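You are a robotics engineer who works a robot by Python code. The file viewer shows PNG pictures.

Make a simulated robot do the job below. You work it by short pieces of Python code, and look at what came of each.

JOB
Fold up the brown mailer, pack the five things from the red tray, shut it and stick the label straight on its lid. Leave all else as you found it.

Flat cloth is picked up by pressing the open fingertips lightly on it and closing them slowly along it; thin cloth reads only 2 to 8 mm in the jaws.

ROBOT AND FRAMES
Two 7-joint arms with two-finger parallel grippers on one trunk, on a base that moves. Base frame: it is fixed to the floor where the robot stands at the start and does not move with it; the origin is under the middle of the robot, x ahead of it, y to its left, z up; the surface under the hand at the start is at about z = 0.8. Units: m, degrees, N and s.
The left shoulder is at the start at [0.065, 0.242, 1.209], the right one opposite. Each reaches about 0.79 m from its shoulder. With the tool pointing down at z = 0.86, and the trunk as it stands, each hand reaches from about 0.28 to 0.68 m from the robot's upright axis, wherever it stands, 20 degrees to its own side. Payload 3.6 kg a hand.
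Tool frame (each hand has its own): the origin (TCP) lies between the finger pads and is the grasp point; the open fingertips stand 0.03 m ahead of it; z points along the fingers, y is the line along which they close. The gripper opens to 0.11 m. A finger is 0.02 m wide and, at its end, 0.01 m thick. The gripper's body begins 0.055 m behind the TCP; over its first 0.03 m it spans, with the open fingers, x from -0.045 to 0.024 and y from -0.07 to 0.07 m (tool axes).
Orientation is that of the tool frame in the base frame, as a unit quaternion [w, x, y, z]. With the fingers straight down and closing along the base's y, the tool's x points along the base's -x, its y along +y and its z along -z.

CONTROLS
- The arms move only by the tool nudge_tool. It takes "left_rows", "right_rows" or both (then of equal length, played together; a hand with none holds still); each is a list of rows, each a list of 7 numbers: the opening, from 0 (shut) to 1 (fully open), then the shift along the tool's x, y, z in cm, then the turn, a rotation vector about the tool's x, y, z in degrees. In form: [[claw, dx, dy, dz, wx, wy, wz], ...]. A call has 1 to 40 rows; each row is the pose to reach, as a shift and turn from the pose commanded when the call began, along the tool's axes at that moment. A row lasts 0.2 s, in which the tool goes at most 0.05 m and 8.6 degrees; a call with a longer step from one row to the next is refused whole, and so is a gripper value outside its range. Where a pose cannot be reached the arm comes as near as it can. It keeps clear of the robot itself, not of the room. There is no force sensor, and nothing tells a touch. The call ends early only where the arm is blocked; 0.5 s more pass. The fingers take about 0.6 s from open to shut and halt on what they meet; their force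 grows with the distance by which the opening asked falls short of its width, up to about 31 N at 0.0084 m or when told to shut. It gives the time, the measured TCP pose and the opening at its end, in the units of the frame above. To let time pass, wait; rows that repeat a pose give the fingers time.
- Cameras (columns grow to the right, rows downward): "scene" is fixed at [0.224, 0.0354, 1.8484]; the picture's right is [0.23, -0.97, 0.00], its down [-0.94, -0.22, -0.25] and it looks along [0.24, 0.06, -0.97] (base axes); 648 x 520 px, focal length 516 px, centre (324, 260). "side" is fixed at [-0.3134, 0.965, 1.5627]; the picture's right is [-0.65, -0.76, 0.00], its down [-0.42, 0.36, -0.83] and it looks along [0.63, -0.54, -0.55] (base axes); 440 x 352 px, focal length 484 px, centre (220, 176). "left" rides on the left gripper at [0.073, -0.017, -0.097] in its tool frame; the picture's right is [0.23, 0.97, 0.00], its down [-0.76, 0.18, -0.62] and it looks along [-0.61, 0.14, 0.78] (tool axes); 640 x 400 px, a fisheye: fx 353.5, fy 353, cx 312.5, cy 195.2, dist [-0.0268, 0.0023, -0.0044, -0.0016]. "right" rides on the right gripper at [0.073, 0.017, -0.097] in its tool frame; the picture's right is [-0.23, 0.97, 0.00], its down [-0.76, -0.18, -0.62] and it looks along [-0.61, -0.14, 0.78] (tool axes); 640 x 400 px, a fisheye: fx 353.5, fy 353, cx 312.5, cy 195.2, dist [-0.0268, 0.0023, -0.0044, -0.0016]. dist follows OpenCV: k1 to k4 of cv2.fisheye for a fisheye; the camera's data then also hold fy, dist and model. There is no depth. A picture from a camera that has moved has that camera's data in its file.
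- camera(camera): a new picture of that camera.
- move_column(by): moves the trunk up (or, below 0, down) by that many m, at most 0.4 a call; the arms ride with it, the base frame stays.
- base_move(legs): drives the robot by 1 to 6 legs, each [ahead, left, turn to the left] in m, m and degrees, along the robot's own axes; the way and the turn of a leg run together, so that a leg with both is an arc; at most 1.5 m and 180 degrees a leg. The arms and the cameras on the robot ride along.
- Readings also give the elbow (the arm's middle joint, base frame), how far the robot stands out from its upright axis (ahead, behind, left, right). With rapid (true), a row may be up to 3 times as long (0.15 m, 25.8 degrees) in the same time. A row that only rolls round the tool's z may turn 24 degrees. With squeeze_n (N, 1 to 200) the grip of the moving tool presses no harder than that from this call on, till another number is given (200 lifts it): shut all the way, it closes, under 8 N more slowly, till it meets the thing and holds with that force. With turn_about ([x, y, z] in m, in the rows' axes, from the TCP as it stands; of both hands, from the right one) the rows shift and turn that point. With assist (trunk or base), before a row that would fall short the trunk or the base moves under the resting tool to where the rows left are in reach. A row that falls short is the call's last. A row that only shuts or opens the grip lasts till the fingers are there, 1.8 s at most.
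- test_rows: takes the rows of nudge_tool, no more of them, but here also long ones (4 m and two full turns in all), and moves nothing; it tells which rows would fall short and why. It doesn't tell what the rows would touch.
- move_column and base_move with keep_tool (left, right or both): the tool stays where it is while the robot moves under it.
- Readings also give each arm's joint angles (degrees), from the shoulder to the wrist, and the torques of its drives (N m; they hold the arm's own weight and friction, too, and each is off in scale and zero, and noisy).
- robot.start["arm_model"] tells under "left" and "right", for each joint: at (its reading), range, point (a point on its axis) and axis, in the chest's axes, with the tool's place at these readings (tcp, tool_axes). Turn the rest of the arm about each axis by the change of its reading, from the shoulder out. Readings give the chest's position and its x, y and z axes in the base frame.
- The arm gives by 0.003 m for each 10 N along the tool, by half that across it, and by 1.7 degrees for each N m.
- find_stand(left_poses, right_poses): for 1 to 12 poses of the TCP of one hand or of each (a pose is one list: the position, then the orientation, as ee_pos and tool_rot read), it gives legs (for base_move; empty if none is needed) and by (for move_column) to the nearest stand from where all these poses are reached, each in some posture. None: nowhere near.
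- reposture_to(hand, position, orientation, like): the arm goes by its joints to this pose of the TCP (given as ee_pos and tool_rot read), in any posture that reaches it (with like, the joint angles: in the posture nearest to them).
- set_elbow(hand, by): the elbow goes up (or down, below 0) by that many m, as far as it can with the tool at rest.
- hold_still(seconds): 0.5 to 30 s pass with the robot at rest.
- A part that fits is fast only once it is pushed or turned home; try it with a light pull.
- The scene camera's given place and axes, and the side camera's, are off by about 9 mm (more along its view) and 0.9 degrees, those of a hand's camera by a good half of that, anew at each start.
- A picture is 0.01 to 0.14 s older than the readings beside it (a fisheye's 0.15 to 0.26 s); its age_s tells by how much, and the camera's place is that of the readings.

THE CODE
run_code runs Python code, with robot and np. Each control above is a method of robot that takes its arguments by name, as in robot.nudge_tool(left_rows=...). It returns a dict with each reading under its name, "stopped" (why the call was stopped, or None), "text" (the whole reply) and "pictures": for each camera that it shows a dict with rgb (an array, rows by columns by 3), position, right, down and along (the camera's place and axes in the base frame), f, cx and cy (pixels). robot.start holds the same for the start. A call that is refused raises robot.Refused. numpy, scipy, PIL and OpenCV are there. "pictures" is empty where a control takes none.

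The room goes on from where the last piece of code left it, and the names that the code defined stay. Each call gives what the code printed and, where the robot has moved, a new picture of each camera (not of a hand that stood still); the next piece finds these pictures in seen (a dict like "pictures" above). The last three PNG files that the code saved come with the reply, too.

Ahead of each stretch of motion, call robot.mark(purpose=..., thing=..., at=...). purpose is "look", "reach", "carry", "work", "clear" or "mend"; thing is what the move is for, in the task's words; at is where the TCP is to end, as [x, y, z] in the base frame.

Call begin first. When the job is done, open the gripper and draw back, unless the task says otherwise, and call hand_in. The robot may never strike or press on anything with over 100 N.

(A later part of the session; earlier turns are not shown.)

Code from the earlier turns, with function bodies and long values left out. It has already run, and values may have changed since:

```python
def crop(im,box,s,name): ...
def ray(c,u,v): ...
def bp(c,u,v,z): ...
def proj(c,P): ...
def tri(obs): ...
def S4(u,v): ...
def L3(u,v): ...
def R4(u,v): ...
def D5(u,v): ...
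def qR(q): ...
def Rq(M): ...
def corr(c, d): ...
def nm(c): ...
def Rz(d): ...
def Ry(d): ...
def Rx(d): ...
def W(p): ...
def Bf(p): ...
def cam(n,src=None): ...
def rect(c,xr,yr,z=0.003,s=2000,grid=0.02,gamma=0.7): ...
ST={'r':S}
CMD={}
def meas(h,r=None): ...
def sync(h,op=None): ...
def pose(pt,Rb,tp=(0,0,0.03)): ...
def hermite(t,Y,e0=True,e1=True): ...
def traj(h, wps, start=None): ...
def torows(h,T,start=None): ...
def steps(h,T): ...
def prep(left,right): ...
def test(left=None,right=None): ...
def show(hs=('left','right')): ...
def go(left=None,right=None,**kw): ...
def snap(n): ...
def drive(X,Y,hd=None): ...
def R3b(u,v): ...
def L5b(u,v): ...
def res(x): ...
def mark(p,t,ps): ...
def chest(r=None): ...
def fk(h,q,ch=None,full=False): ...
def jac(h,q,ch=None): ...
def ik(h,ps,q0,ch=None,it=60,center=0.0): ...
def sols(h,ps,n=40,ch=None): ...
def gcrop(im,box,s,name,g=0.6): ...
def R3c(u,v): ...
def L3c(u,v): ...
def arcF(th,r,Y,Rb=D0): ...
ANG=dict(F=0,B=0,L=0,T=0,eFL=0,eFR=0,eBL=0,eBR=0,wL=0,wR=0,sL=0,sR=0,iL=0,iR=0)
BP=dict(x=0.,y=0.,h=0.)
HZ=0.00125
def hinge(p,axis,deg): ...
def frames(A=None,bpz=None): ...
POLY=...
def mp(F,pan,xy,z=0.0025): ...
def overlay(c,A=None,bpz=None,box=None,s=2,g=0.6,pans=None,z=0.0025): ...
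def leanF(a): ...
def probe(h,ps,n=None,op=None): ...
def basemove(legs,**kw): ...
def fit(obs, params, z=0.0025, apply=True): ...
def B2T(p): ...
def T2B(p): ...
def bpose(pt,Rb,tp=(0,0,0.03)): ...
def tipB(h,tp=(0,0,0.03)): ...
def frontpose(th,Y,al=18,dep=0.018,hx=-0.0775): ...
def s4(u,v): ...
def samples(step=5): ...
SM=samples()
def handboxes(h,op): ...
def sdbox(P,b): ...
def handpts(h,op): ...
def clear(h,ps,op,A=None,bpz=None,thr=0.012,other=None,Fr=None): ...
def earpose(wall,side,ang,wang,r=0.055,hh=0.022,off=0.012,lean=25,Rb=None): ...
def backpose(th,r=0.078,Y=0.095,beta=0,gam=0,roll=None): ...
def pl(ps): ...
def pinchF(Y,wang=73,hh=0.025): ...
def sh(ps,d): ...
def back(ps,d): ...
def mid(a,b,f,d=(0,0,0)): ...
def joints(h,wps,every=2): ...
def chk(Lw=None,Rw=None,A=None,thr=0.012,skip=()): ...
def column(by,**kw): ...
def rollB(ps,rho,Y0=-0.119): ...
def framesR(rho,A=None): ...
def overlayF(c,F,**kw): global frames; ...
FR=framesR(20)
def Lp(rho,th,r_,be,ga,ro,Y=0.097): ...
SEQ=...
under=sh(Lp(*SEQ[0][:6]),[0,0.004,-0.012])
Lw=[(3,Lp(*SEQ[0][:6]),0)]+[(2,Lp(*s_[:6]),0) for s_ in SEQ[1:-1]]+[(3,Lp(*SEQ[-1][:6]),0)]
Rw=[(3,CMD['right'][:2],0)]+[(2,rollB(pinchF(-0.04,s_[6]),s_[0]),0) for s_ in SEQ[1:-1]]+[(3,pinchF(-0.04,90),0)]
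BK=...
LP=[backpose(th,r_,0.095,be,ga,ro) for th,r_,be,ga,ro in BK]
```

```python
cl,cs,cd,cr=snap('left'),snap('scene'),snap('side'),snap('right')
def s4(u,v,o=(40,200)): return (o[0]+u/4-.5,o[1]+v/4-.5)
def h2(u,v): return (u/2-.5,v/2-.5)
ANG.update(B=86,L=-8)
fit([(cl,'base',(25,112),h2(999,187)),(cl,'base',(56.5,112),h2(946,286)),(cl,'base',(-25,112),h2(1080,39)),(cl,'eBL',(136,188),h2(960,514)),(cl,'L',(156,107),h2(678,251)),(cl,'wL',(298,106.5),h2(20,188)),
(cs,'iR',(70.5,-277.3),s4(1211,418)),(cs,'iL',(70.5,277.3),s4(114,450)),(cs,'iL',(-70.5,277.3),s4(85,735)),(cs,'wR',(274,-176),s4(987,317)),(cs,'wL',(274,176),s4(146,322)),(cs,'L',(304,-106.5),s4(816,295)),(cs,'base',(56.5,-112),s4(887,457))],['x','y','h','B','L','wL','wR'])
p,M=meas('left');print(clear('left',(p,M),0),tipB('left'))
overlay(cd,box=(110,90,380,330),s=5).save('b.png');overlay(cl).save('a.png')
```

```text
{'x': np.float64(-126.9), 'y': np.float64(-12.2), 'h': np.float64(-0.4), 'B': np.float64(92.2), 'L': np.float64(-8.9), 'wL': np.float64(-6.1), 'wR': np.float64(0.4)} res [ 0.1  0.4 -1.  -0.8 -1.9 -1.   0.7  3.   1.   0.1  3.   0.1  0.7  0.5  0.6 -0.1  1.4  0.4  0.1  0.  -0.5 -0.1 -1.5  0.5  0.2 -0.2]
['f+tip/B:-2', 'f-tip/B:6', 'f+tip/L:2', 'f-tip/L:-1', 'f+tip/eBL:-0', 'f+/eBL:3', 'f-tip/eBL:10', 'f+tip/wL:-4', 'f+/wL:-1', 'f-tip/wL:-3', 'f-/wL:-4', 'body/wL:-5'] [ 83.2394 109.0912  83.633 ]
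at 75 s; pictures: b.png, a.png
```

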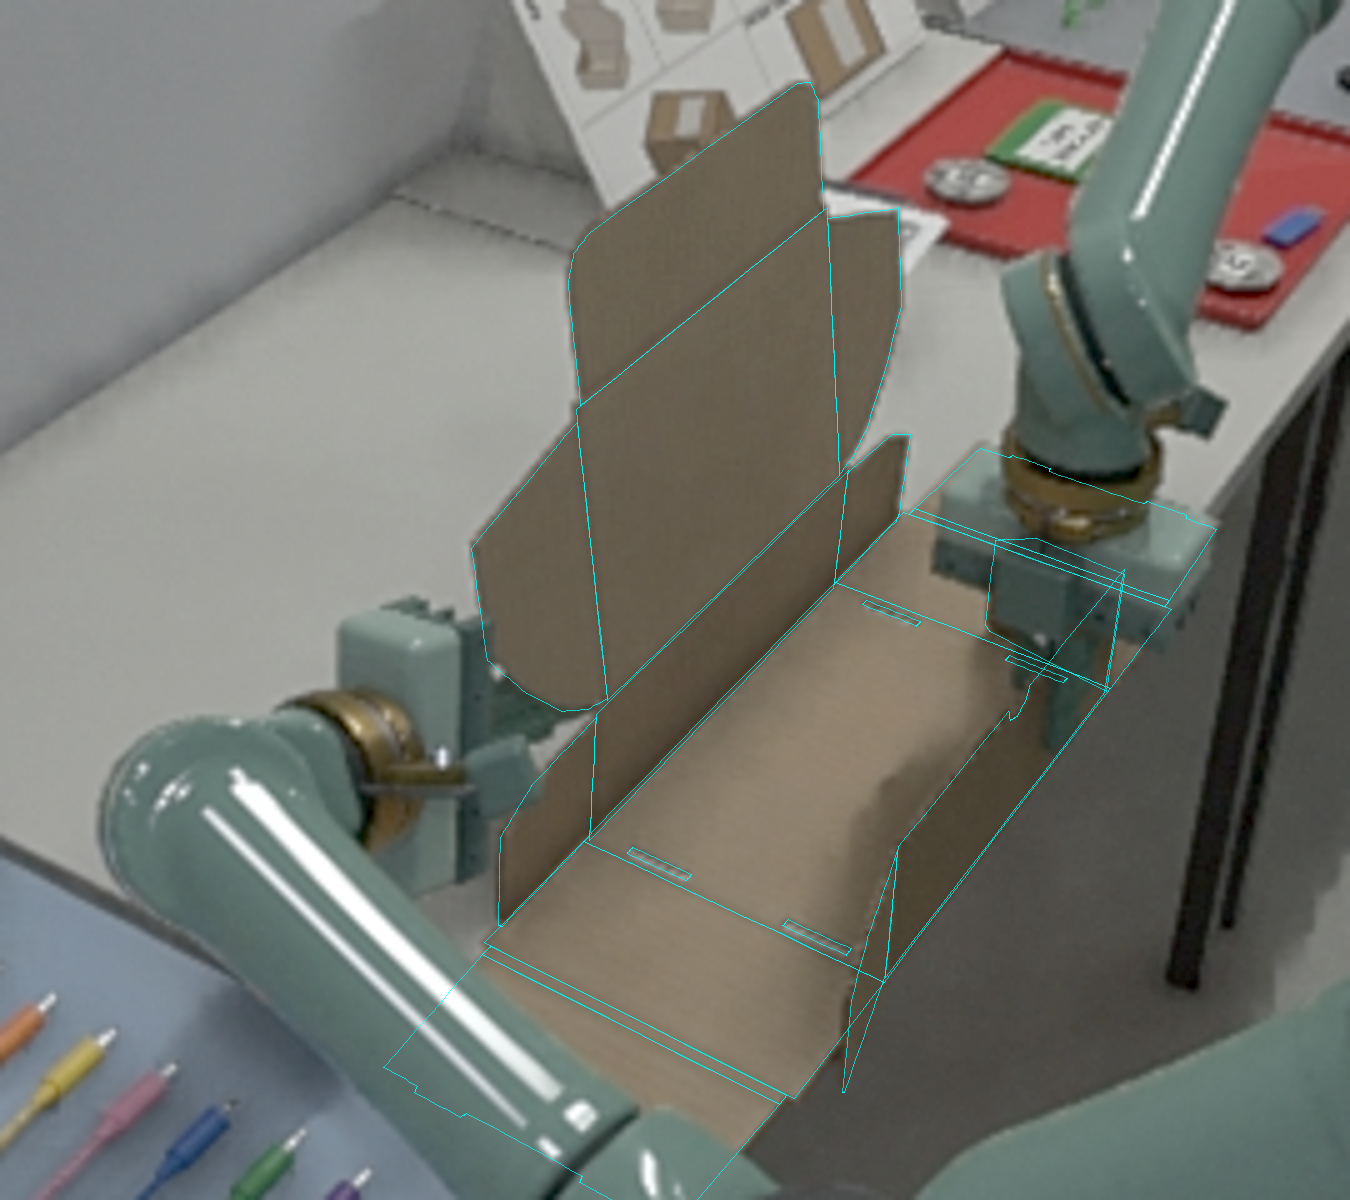

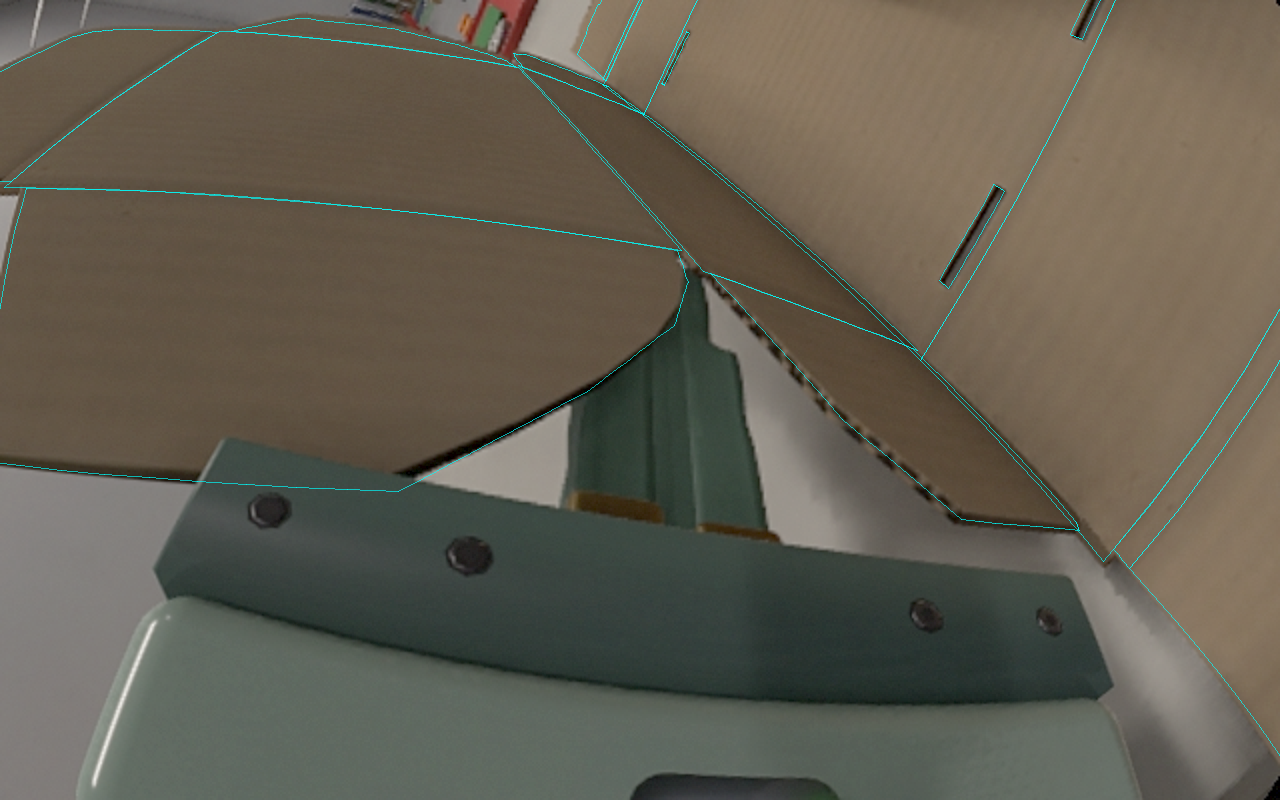

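```python
def backpose2(th,r,Y,a,i,ro):
    t=np.radians(th);up=np.array([np.cos(t),0,np.sin(t)]);out=np.array([np.sin(t),0,-np.cos(t)])
    p=np.array([0.0775,Y,HZ])+up*r+out*0.00125
    a,i,ro=np.radians([a,i,ro]);z=np.array([-np.sin(a)*np.cos(i),-np.cos(a)*np.cos(i),-np.sin(i)])
    hx=np.array([-np.cos(a),np.sin(a),0]);vx=np.cross(z,hx);vx*=np.sign(vx[2]);xx=hx*np.cos(ro)+vx*np.sin(ro)
    Rb=np.array([xx,np.cross(z,xx),z]).T
    cs_=np.array([[u,v,0.03] for u in(-.01,.01) for v in(-.01,.01)]);lead=((cs_@Rb.T)@(-out)).max()-(Rb@[0,0,0.03])@(-out)
    return bpose(p+out*lead,Rb)
def mind(h,ps,op,F,parts=('body','wrist','cam'),pans=None):
    B=handboxes(h,op);d=1;w=None
    for k in pans or POLY:
        P=(W((SM[k]@F[k].T)[:,:3])-ps[0])@ps[1]
        for n in parts:
            e=sdbox(P,B[n]).min()-HZ
            if e<d: d,w=e,n+'/'+k
    e=Bf(handpts(h,op)@ps[1].T+ps[0])[:,2].min()
    return (d,w) if d<e else (e,'table')
BP.update(y=-0.008,h=1)
for th,r_ in((92,0.072),(105,0.068),(120,0.064),(135,0.062),(148,0.06)):
    Fs=[frames({'B':th,'L':l,'eBL':min(0,(127-th)*1.1),'wL':w}) for l,w in((min(-9,98-th),-6),(min(0,104-th),2))];best=[]
    for a in(22,28,34):
        for i in(10,20,30,40,50):
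            for ro in(0,15):
                ps=backpose2(th,r_,0.088,a,i,ro);best.append((min(mind('left',ps,0,F,pans=['B','L','wL','eBL','sL','iL','eFL']) for F in Fs),a,i,ro))
    best.sort(reverse=True);print(th,[(round(b[0][0]*1000),b[0][1])+b[1:] for b in best[:8]])
```

```text
92 [(15, 'body/wL', 34, 10, 0), (14, 'table', 28, 10, 15), (14, 'table', 34, 10, 15), (10, 'cam/wL', 28, 20, 15), (9, 'cam/wL', 34, 20, 15), (9, 'body/wL', 22, 20, 15), (8, 'body/eBL', 22, 10, 15), (7, 'body/wL', 34, 20, 0)]
105 [(24, 'cam/wL', 34, 20, 0), (20, 'cam/wL', 34, 20, 15), (20, 'table', 28, 10, 0), (20, 'table', 34, 10, 0), (19, 'cam/wL', 28, 20, 0), (16, 'body/wL', 22, 20, 0), (15, 'cam/wL', 28, 20, 15), (11, 'body/eBL', 22, 10, 0)]
120 [(26, 'body/eBL', 34, 20, 0), (18, 'body/eBL', 34, 20, 15), (18, 'body/eBL', 28, 20, 0), (14, 'cam/wL', 34, 30, 0), (13, 'table', 34, 10, 0), (11, 'body/eBL', 28, 20, 15), (10, 'body/eBL', 22, 20, 0), (8, 'cam/wL', 28, 30, 0)]
135 [(16, 'cam/wL', 34, 30, 0), (10, 'cam/wL', 28, 30, 0), (7, 'cam/wL', 34, 30, 15), (4, 'cam/wL', 22, 30, 0), (3, 'body/eBL', 34, 20, 0), (2, 'body/eBL', 34, 20, 15), (1, 'cam/wL', 28, 30, 15), (0, 'cam/wL', 34, 40, 0)]
148 [(1, 'cam/wL', 34, 40, 0), (-2, 'body/eBL', 22, 30, 0), (-2, 'body/eBL', 34, 30, 0), (-3, 'body/eBL', 28, 30, 0), (-3, 'body/eBL', 34, 30, 15), (-3, 'cam/wL', 22, 30, 15), (-3, 'cam/wL', 22, 40, 0), (-4, 'body/eBL', 28, 30, 15)]
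at 75 s; pictures: none, as the robot has not moved
```

```python
q=ST['r']['left_joint angles']
for th,r_ in((92,0.072),(105,0.068),(120,0.064),(135,0.062),(147,0.06)):
    Fs=[frames({'B':th,'L':l,'eBL':min(0,(127-th)*1.1),'wL':w}) for l,w in((min(-9,98-th),-6),(min(0,104-th),2))];best=[]
    for a in(28,36,44,52):
        for i in(12,20,28,36,44):
            for ro in(-15,0,15,45,75):
                ps=backpose2(th,r_,0.092,a,i,ro);best.append((min(mind('left',ps,0,F,pans=['B','L','wL','eBL','sL','iL']) for F in Fs),a,i,ro))
    best.sort(reverse=True);o=[]
    for b in best[:14]:
        qq,e,an,el=ik('left',backpose2(th,r_,0.092,*b[1:]),q,center=0.2,it=40)
        if e<0.001: o.append((round(b[0][0]*1000),b[0][1])+b[1:]+(np.round(qq[3:6]).tolist(),))
    print(th,*o[:7],sep='\n   ')
```

```text
92
   (18, 'table', 28, 12, 15, [34.0, 161.0, -142.0])
105
120
135
   (21, 'cam/wL', 44, 36, 0, [58.0, 157.0, -130.0])
   (20, 'body/wL', 44, 36, 75, [59.0, 160.0, -124.0])
147
   (23, 'body/wL', 52, 44, 75, [62.0, 156.0, -124.0])
   (20, 'cam/wL', 52, 44, 0, [62.0, 154.0, -129.0])
   (20, 'body/wL', 52, 44, -15, [62.0, 154.0, -130.0])
   (18, 'body/eBL', 44, 36, -15, [61.0, 155.0, -129.0])
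   (14, 'body/wL', 44, 44, -15, [68.0, 148.0, -124.0])
   (12, 'body/eBL', 44, 36, 75, [61.0, 158.0, -122.0])
   (11, 'body/wL', 44, 44, 75, [68.0, 151.0, -117.0])
at 75 s; pictures: none, as the robot has not moved
```

```python
B2=[(92,0.079,0.101,12,6,10),(96,0.075,0.095,23,9,8),(105,0.068,0.09,26,17,3),(120,0.064,0.09,30,23,0),(135,0.062,0.092,36,32,-4),(148,0.06,0.092,42,38,-12)]
LP=[backpose2(*b) for b in B2]
for b,ps in zip(B2,LP):
    th=b[0];print(th,[mind('left',ps,0,frames({'B':th,'L':l,'eBL':min(0,(127-th)*1.1),'wL':w})) for l,w in((min(-9,98-th),-6),(min(0,104-th),2))])
test([(3,p,0) for p in LP])
mark('work','back wall of the mailer',LP[-1])
go(left=[(3,LP[0],0),(3,LP[1],0),(3,LP[2],0)])
overlay(snap('left'),A=dict(B=105,L=-5,wL=0)).save('a.png');overlay(snap('side'),A=dict(B=105,L=-5,wL=0),box=(110,90,380,330),s=5).save('b.png')
```

```text
92 [(np.float64(0.00236824641993852), 'body/wL'), (np.float64(0.0037821321440419265), 'body/eBL')]
96 [(np.float64(0.013269345885934444), 'body/eBL'), (np.float64(0.013269345885934444), 'body/eBL')]
105 [(np.float64(0.019739877702951887), 'body/eBL'), (np.float64(0.019739877702951887), 'body/eBL')]
120 [(np.float64(0.021795827612324344), 'cam/wL'), (np.float64(0.024022729381937544), 'body/eBL')]
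135 [(np.float64(0.02062560259945239), 'cam/wL'), (np.float64(0.02368758895948233), 'body/eBL')]
148 [(np.float64(0.01337470427328599), 'body/eBL'), (np.float64(0.01337470427328599), 'body/eBL')]
left rows 18 max step [0.005 6.096]
every row is in reach
left tip(box mm) [-59.6  82.9  72.3] meas-cmd [-2.2 -0.3  2.3] rot [ 0.1 -0.2 -0. ] open 0.0 q [61.1, 13.7, -22.6, 54.4, 151.3, -135.9, 57.2] tq [16.09, 1.1, 1.88, 5.4, 0.87, 0.29, 0.05] elbow [-0.259  0.311  0.126]
right tip(box mm) [-204.7  -49.    27.8] meas-cmd [-1.6 -1.3  1.6] rot [-0.   0.4  1. ] open 0.0025 q [116.9, 18.5, -116.1, 118.1, 114.1, -76.6, 24.4] tq [14.23, -0.78, 5.91, -4.02, -0.64, 0.1, 0.07] elbow [-0.204 -0.315  0.369]
at 77 s; pictures: scene, left, side, a.png, b.png
```

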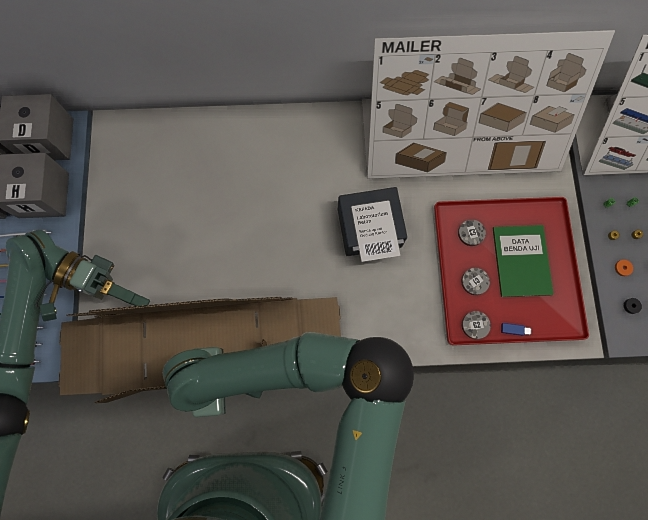

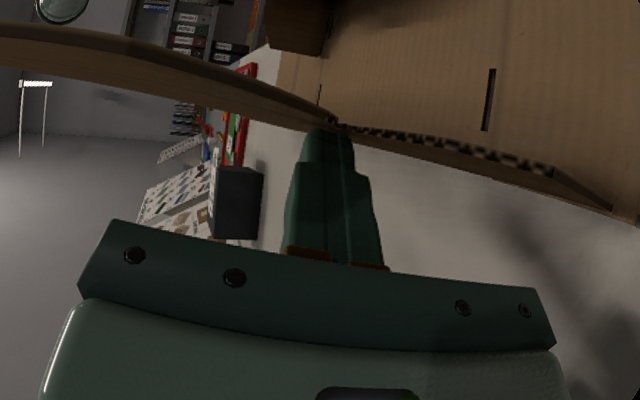

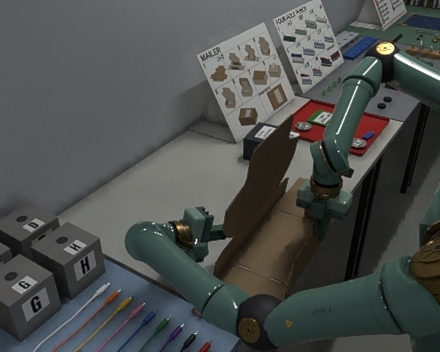

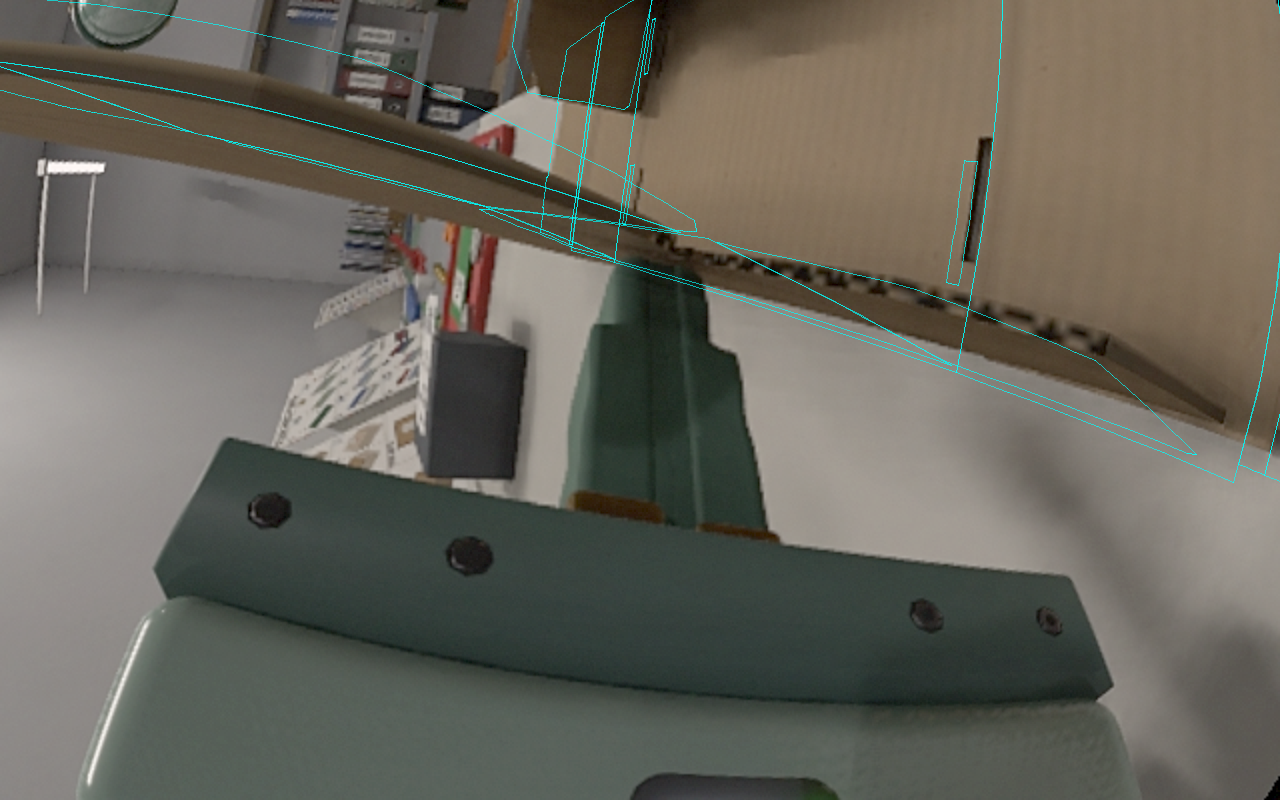

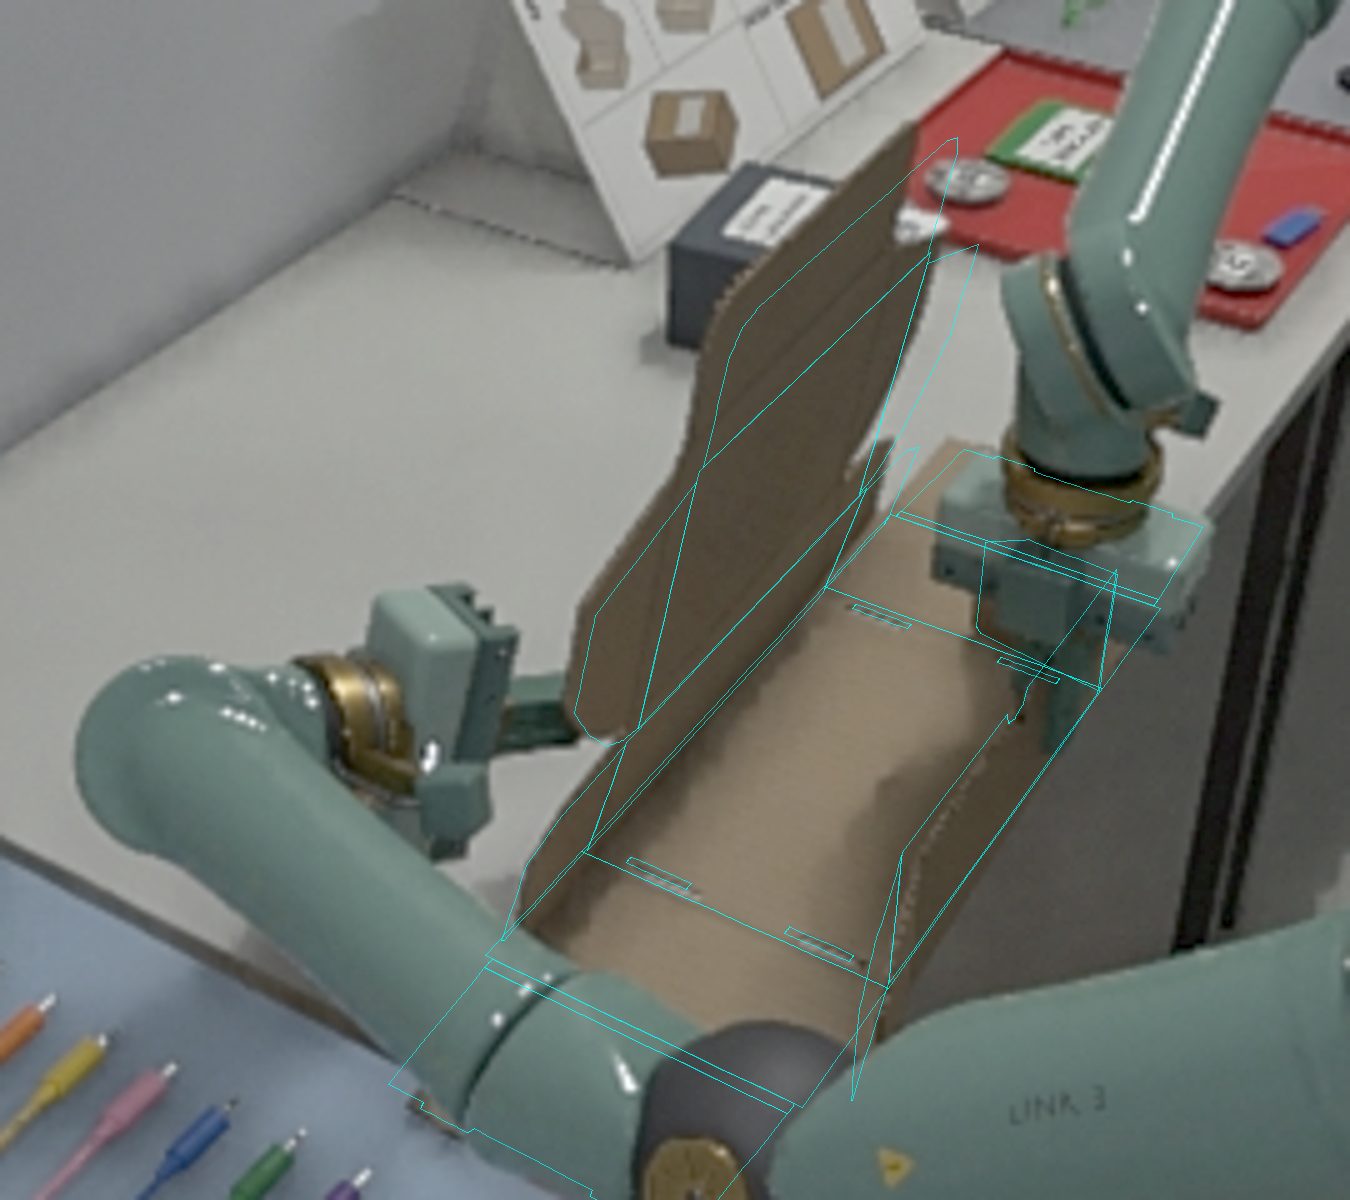

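```python
cl,cs,cd,cr=snap('left'),snap('scene'),snap('side'),snap('right')
ANG.update(B=99,L=-3,wL=0,wR=0)
fit([(cl,'base',(25,112),h2(985,139)),(cl,'base',(56.5,112),h2(970,260)),(cl,'eBL',(136,188),h2(1104,345)),(cl,'L',(156,107),h2(665,240)),
(cs,'iR',(70.5,-277.3),(337.5,298)),(cs,'iL',(70.5,277.3),(62,323)),(cs,'iL',(-70.5,277.3),(59.5,394)),(cd,'wR',(274,-176),(110+937/5,90+245/5))],['x','y','h','B','L'])
BP['x']-=0.001
LP=[backpose2(*b) for b in B2]
go(left=[(3,LP[3],0),(4,LP[4],0)])
overlay(snap('left'),A=dict(B=135,L=-30)).save('a.png');overlay(snap('side'),A=dict(B=135,L=-30),box=(110,90,380,330),s=5).save('b.png')
```

```text
{'x': np.float64(-129.9), 'y': np.float64(-7.6), 'h': np.float64(2.8), 'B': np.float64(98.8), 'L': np.float64(-2.7)} res [-4.2 -1.  -3.6  0.1  3.4 -0.1  4.8  1.   0.9  0.6  1.8 -1.9  1.7 -0.7  0.3 -3.3]
left tip(box mm) [-94.7  84.3  58.1] meas-cmd [-0.5 -2.   5.5] rot [-0.4 -0.4  0.4] open 0.0 q [59.4, 17.2, -29.0, 69.7, 147.9, -139.1, 56.3] tq [11.55, 2.82, 0.53, 3.22, -0.55, -1.2, -0.03] elbow [-0.263  0.326  0.121]
right tip(box mm) [-205.   -47.7   28.4] meas-cmd [-2.  -0.1  2.2] rot [0.2 0.5 1.5] open 0.0032 q [116.7, 18.7, -116.0, 118.1, 114.1, -76.5, 23.7] tq [14.45, -0.18, 5.39, -5.19, -0.67, -0.04, 0.41] elbow [-0.204 -0.311  0.369]
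at 79 s; pictures: scene, left, side, a.png, b.png
```

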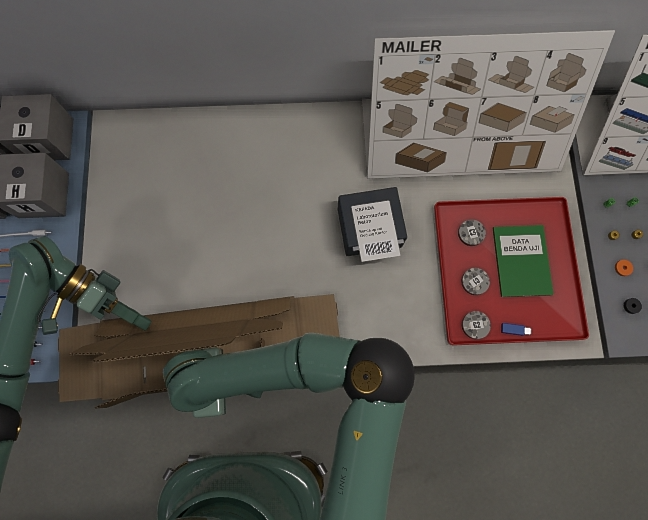

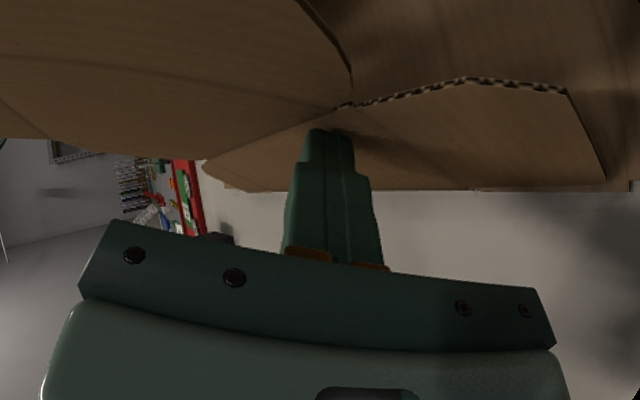

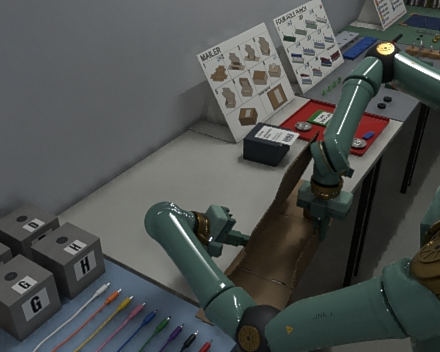

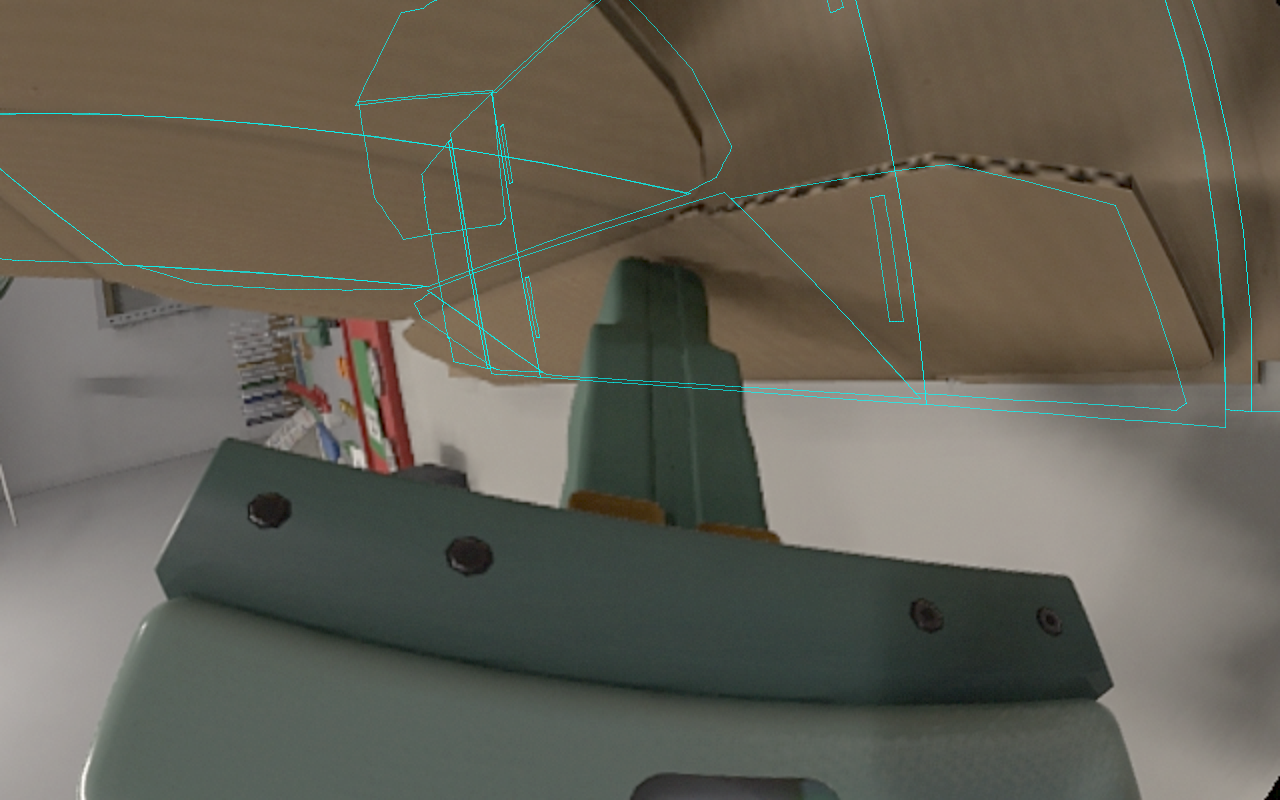

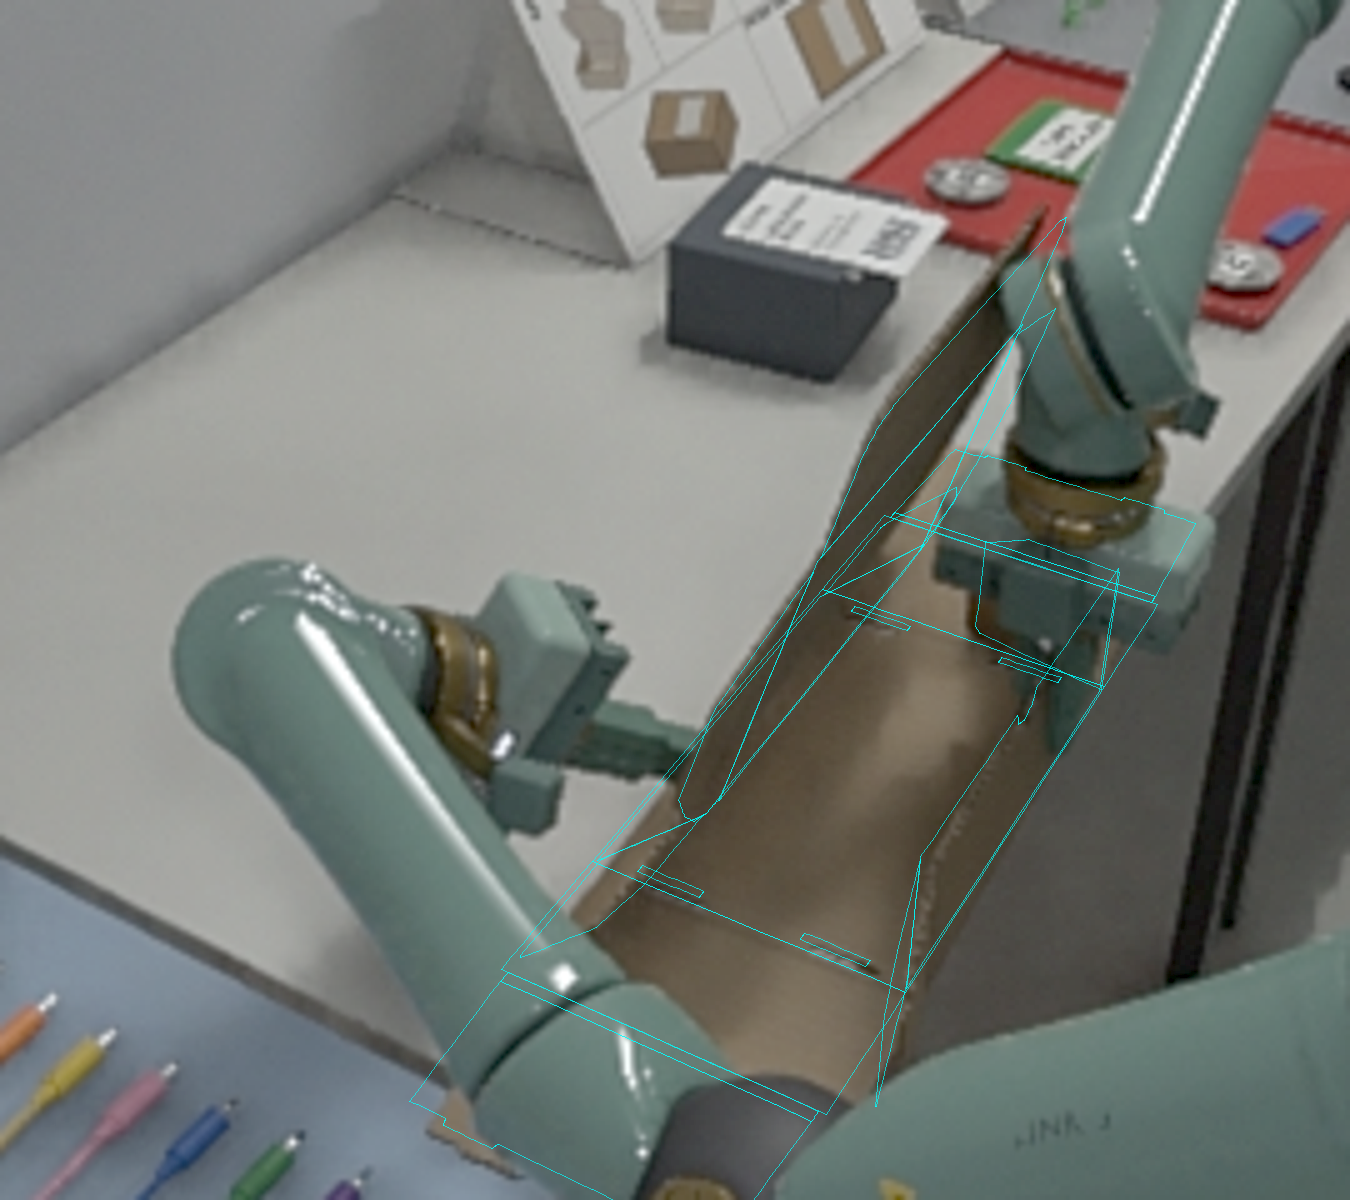

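```python
BP.update(x=-0.1315,y=-0.007,h=4.8)
LP=[backpose2(142,0.06,0.092,38,35,-8),backpose2(156,0.058,0.092,42,40,-12)]
print(mind('left',LP[1],0,frames({'B':150,'L':-45,'eBL':-25})))
go(left=[(3,LP[0],0),(4,LP[1],0)]);print(tipB('left'))
A=dict(B=148,L=-45,eBL=-22,eBR=-22)
overlay(snap('left'),A=A).save('a.png');overlay(snap('scene'),A=A,box=(40,240,360,420),s=4).save('b.png')
```

```text
(np.float64(0.006942996674078603), 'body/eBL')
left tip(box mm) [-110.1   84.8   46.3] meas-cmd [ 0.7 -2.3 12.5] rot [-1.3 -0.2  0.8] open 0.0 q [59.2, 18.8, -33.1, 76.1, 144.9, -139.1, 49.1] tq [4.04, 4.53, -2.31, 0.24, -2.85, -3.45, -0.12] elbow [-0.266  0.331  0.117]
right tip(box mm) [-204.8  -47.6   28.4] meas-cmd [-1.7  0.   2.2] rot [0.3 0.2 1.5] open 0.0032 q [116.8, 18.7, -115.9, 118.1, 113.9, -76.5, 23.9] tq [14.59, 0.43, 5.28, -4.2, -0.37, -0.02, 0.45] elbow [-0.204 -0.311  0.369]
[29.0186 89.6378 46.2899]
at 82 s; pictures: scene, left, side, a.png, b.png
```

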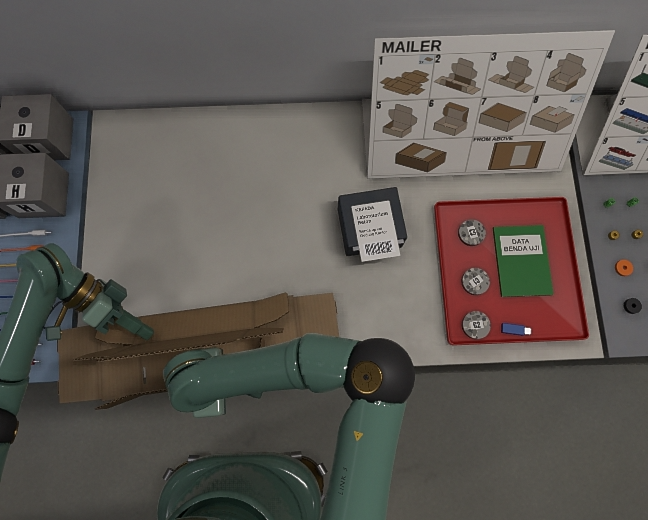

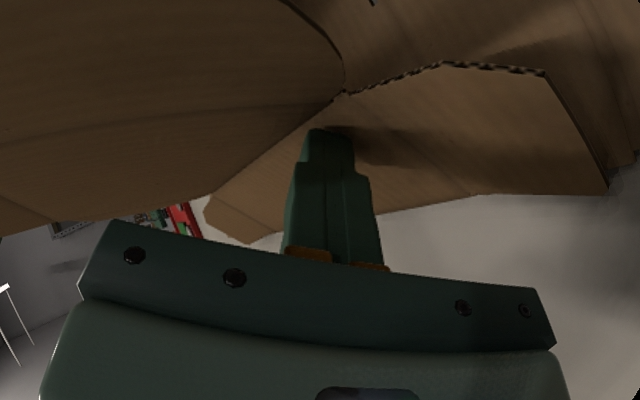

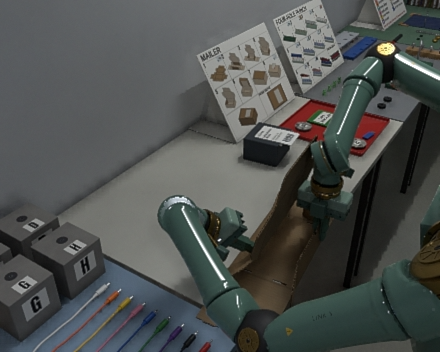

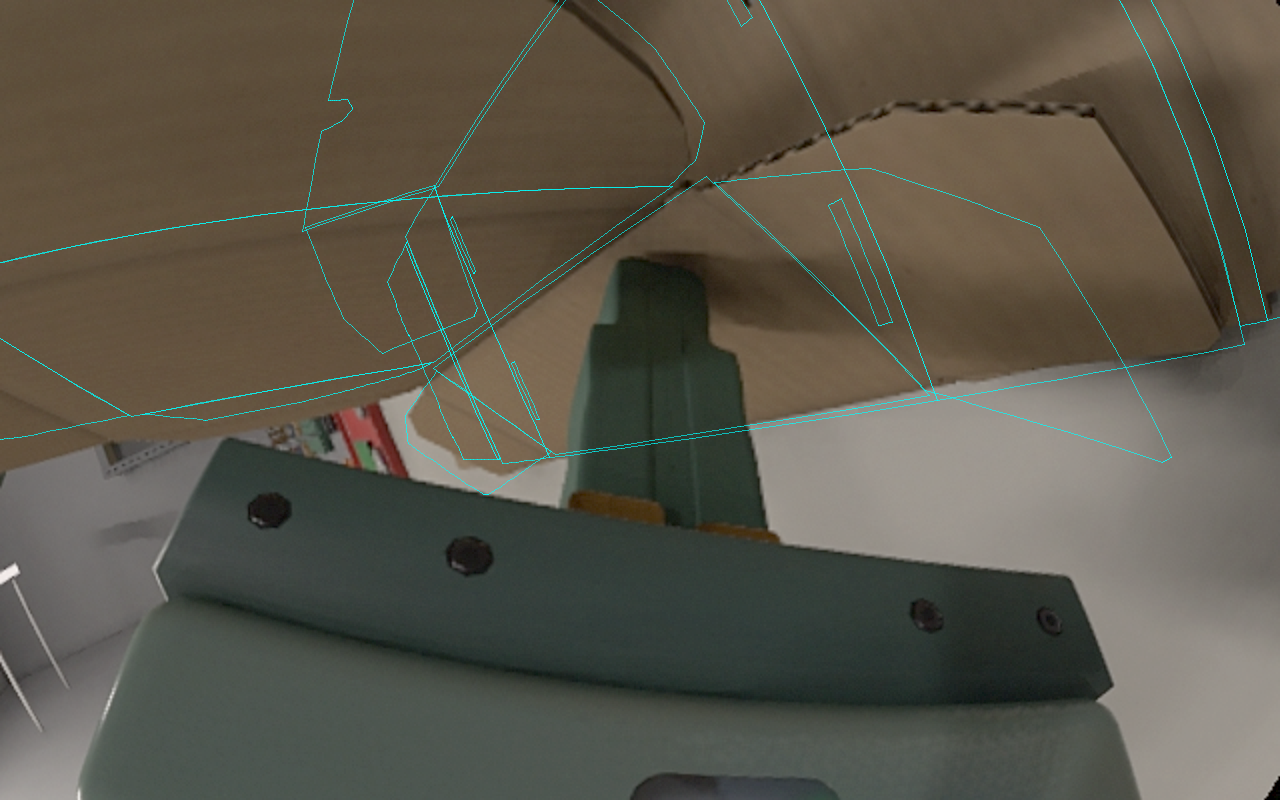

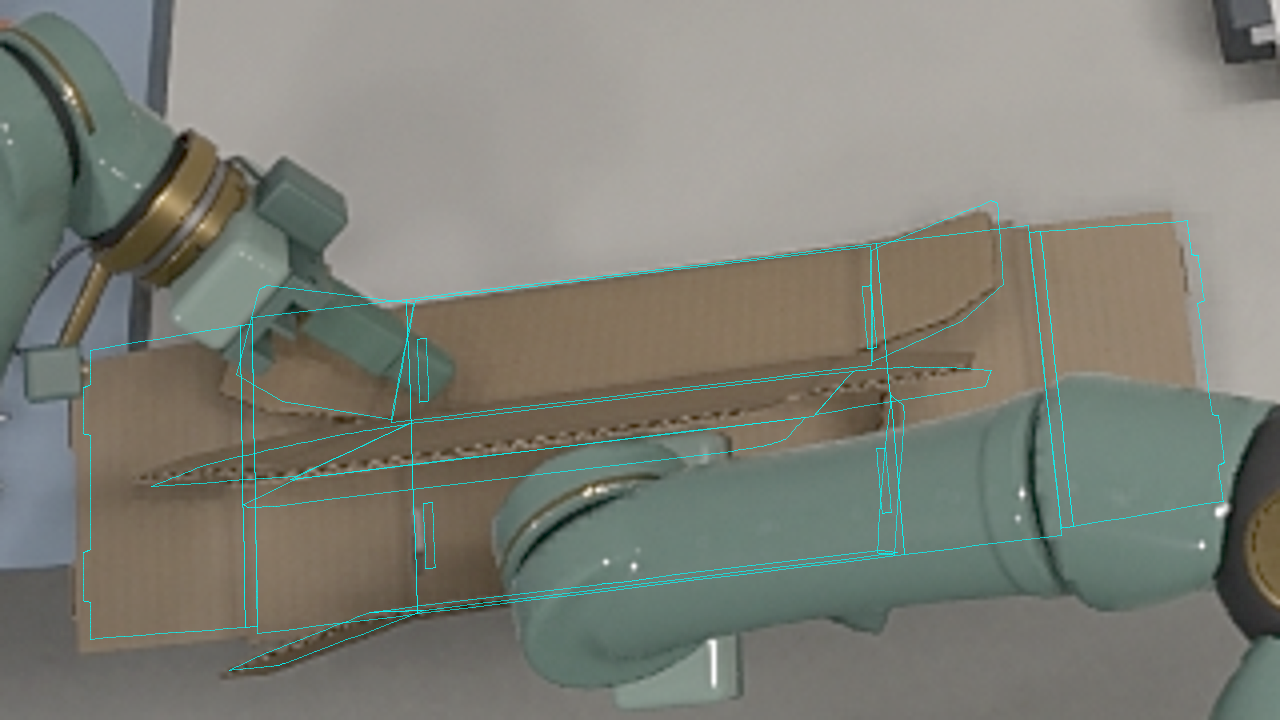

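```python
BP.update(x=-0.130,y=-0.004,h=4)
LP=[backpose2(130,0.06,0.095,35,32,-5),backpose2(105,0.06,0.105,26,26,0),backpose2(82,0.055,0.145,18,28,0),backpose2(52,0.04,0.175,12,36,0)]
for ps,th in zip(LP,(130,105,82,65)): print(th,clear('left',ps,0,dict(B=th,L=-25,eBL=-5)))
Lw=[(3,LP[0],0),(3,LP[1],0),(3,LP[2],0),(4,LP[3],0)]
test(Lw)
mark('reach','back left ear of the mailer',LP[-1])
go(left=Lw)
A=dict(B=68,L=-22,eBL=-3,eBR=-10)
overlay(snap('left'),A=A).save('a.png');overlay(snap('scene'),A=A,box=(40,180,360,420),s=4).save('b.png');overlay(snap('side'),A=A,box=(110,90,380,330),s=5).save('c.png')
```

```text
130 ['f+tip/B:0', 'f-tip/B:3', 'f-tip/L:7', 'f+tip/eBL:7', 'f-tip/eBL:12', 'f-tip/wL:11']
105 ['f+tip/B:1', 'f-tip/B:1', 'f-tip/L:5', 'f+tip/eBL:1', 'f+/eBL:11', 'f-tip/eBL:4', 'f-tip/wL:6', 'f-/wL:10', 'body/wL:-0']
82 ['f+tip/eBL:0', 'f+/eBL:3', 'f-tip/eBL:-2', 'f-/eBL:3', 'body/wL:2']
65 ['f+tip/eBL:6', 'f-tip/eBL:1', 'f-/eBL:3', 'table:16', 'cables:15']
left rows 13 max step [0.018 5.837]
every row is in reach
left tip(box mm) [-31.5 178.3  27.3] meas-cmd [-2.9 -0.2  3.7] rot [-0.1 -0.5 -0.2] open 0.0 q [54.9, 26.5, -20.9, 68.4, 130.2, -120.7, 51.5] tq [15.26, 3.03, 3.61, 5.24, 0.76, 0.56, 0.07] elbow [-0.292  0.378  0.113]
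right tip(box mm) [-202.9  -47.    28.7] meas-cmd [0.2 0.7 2.5] rot [0.5 0.4 0.1] open 0.0024 q [116.9, 18.9, -116.0, 117.9, 114.1, -76.3, 24.7] tq [13.6, -0.82, 5.53, -2.89, -0.14, 0.08, -0.1] elbow [-0.204 -0.311  0.366]
at 86 s; pictures: scene, right, left, side, a.png, b.png, c.png
```

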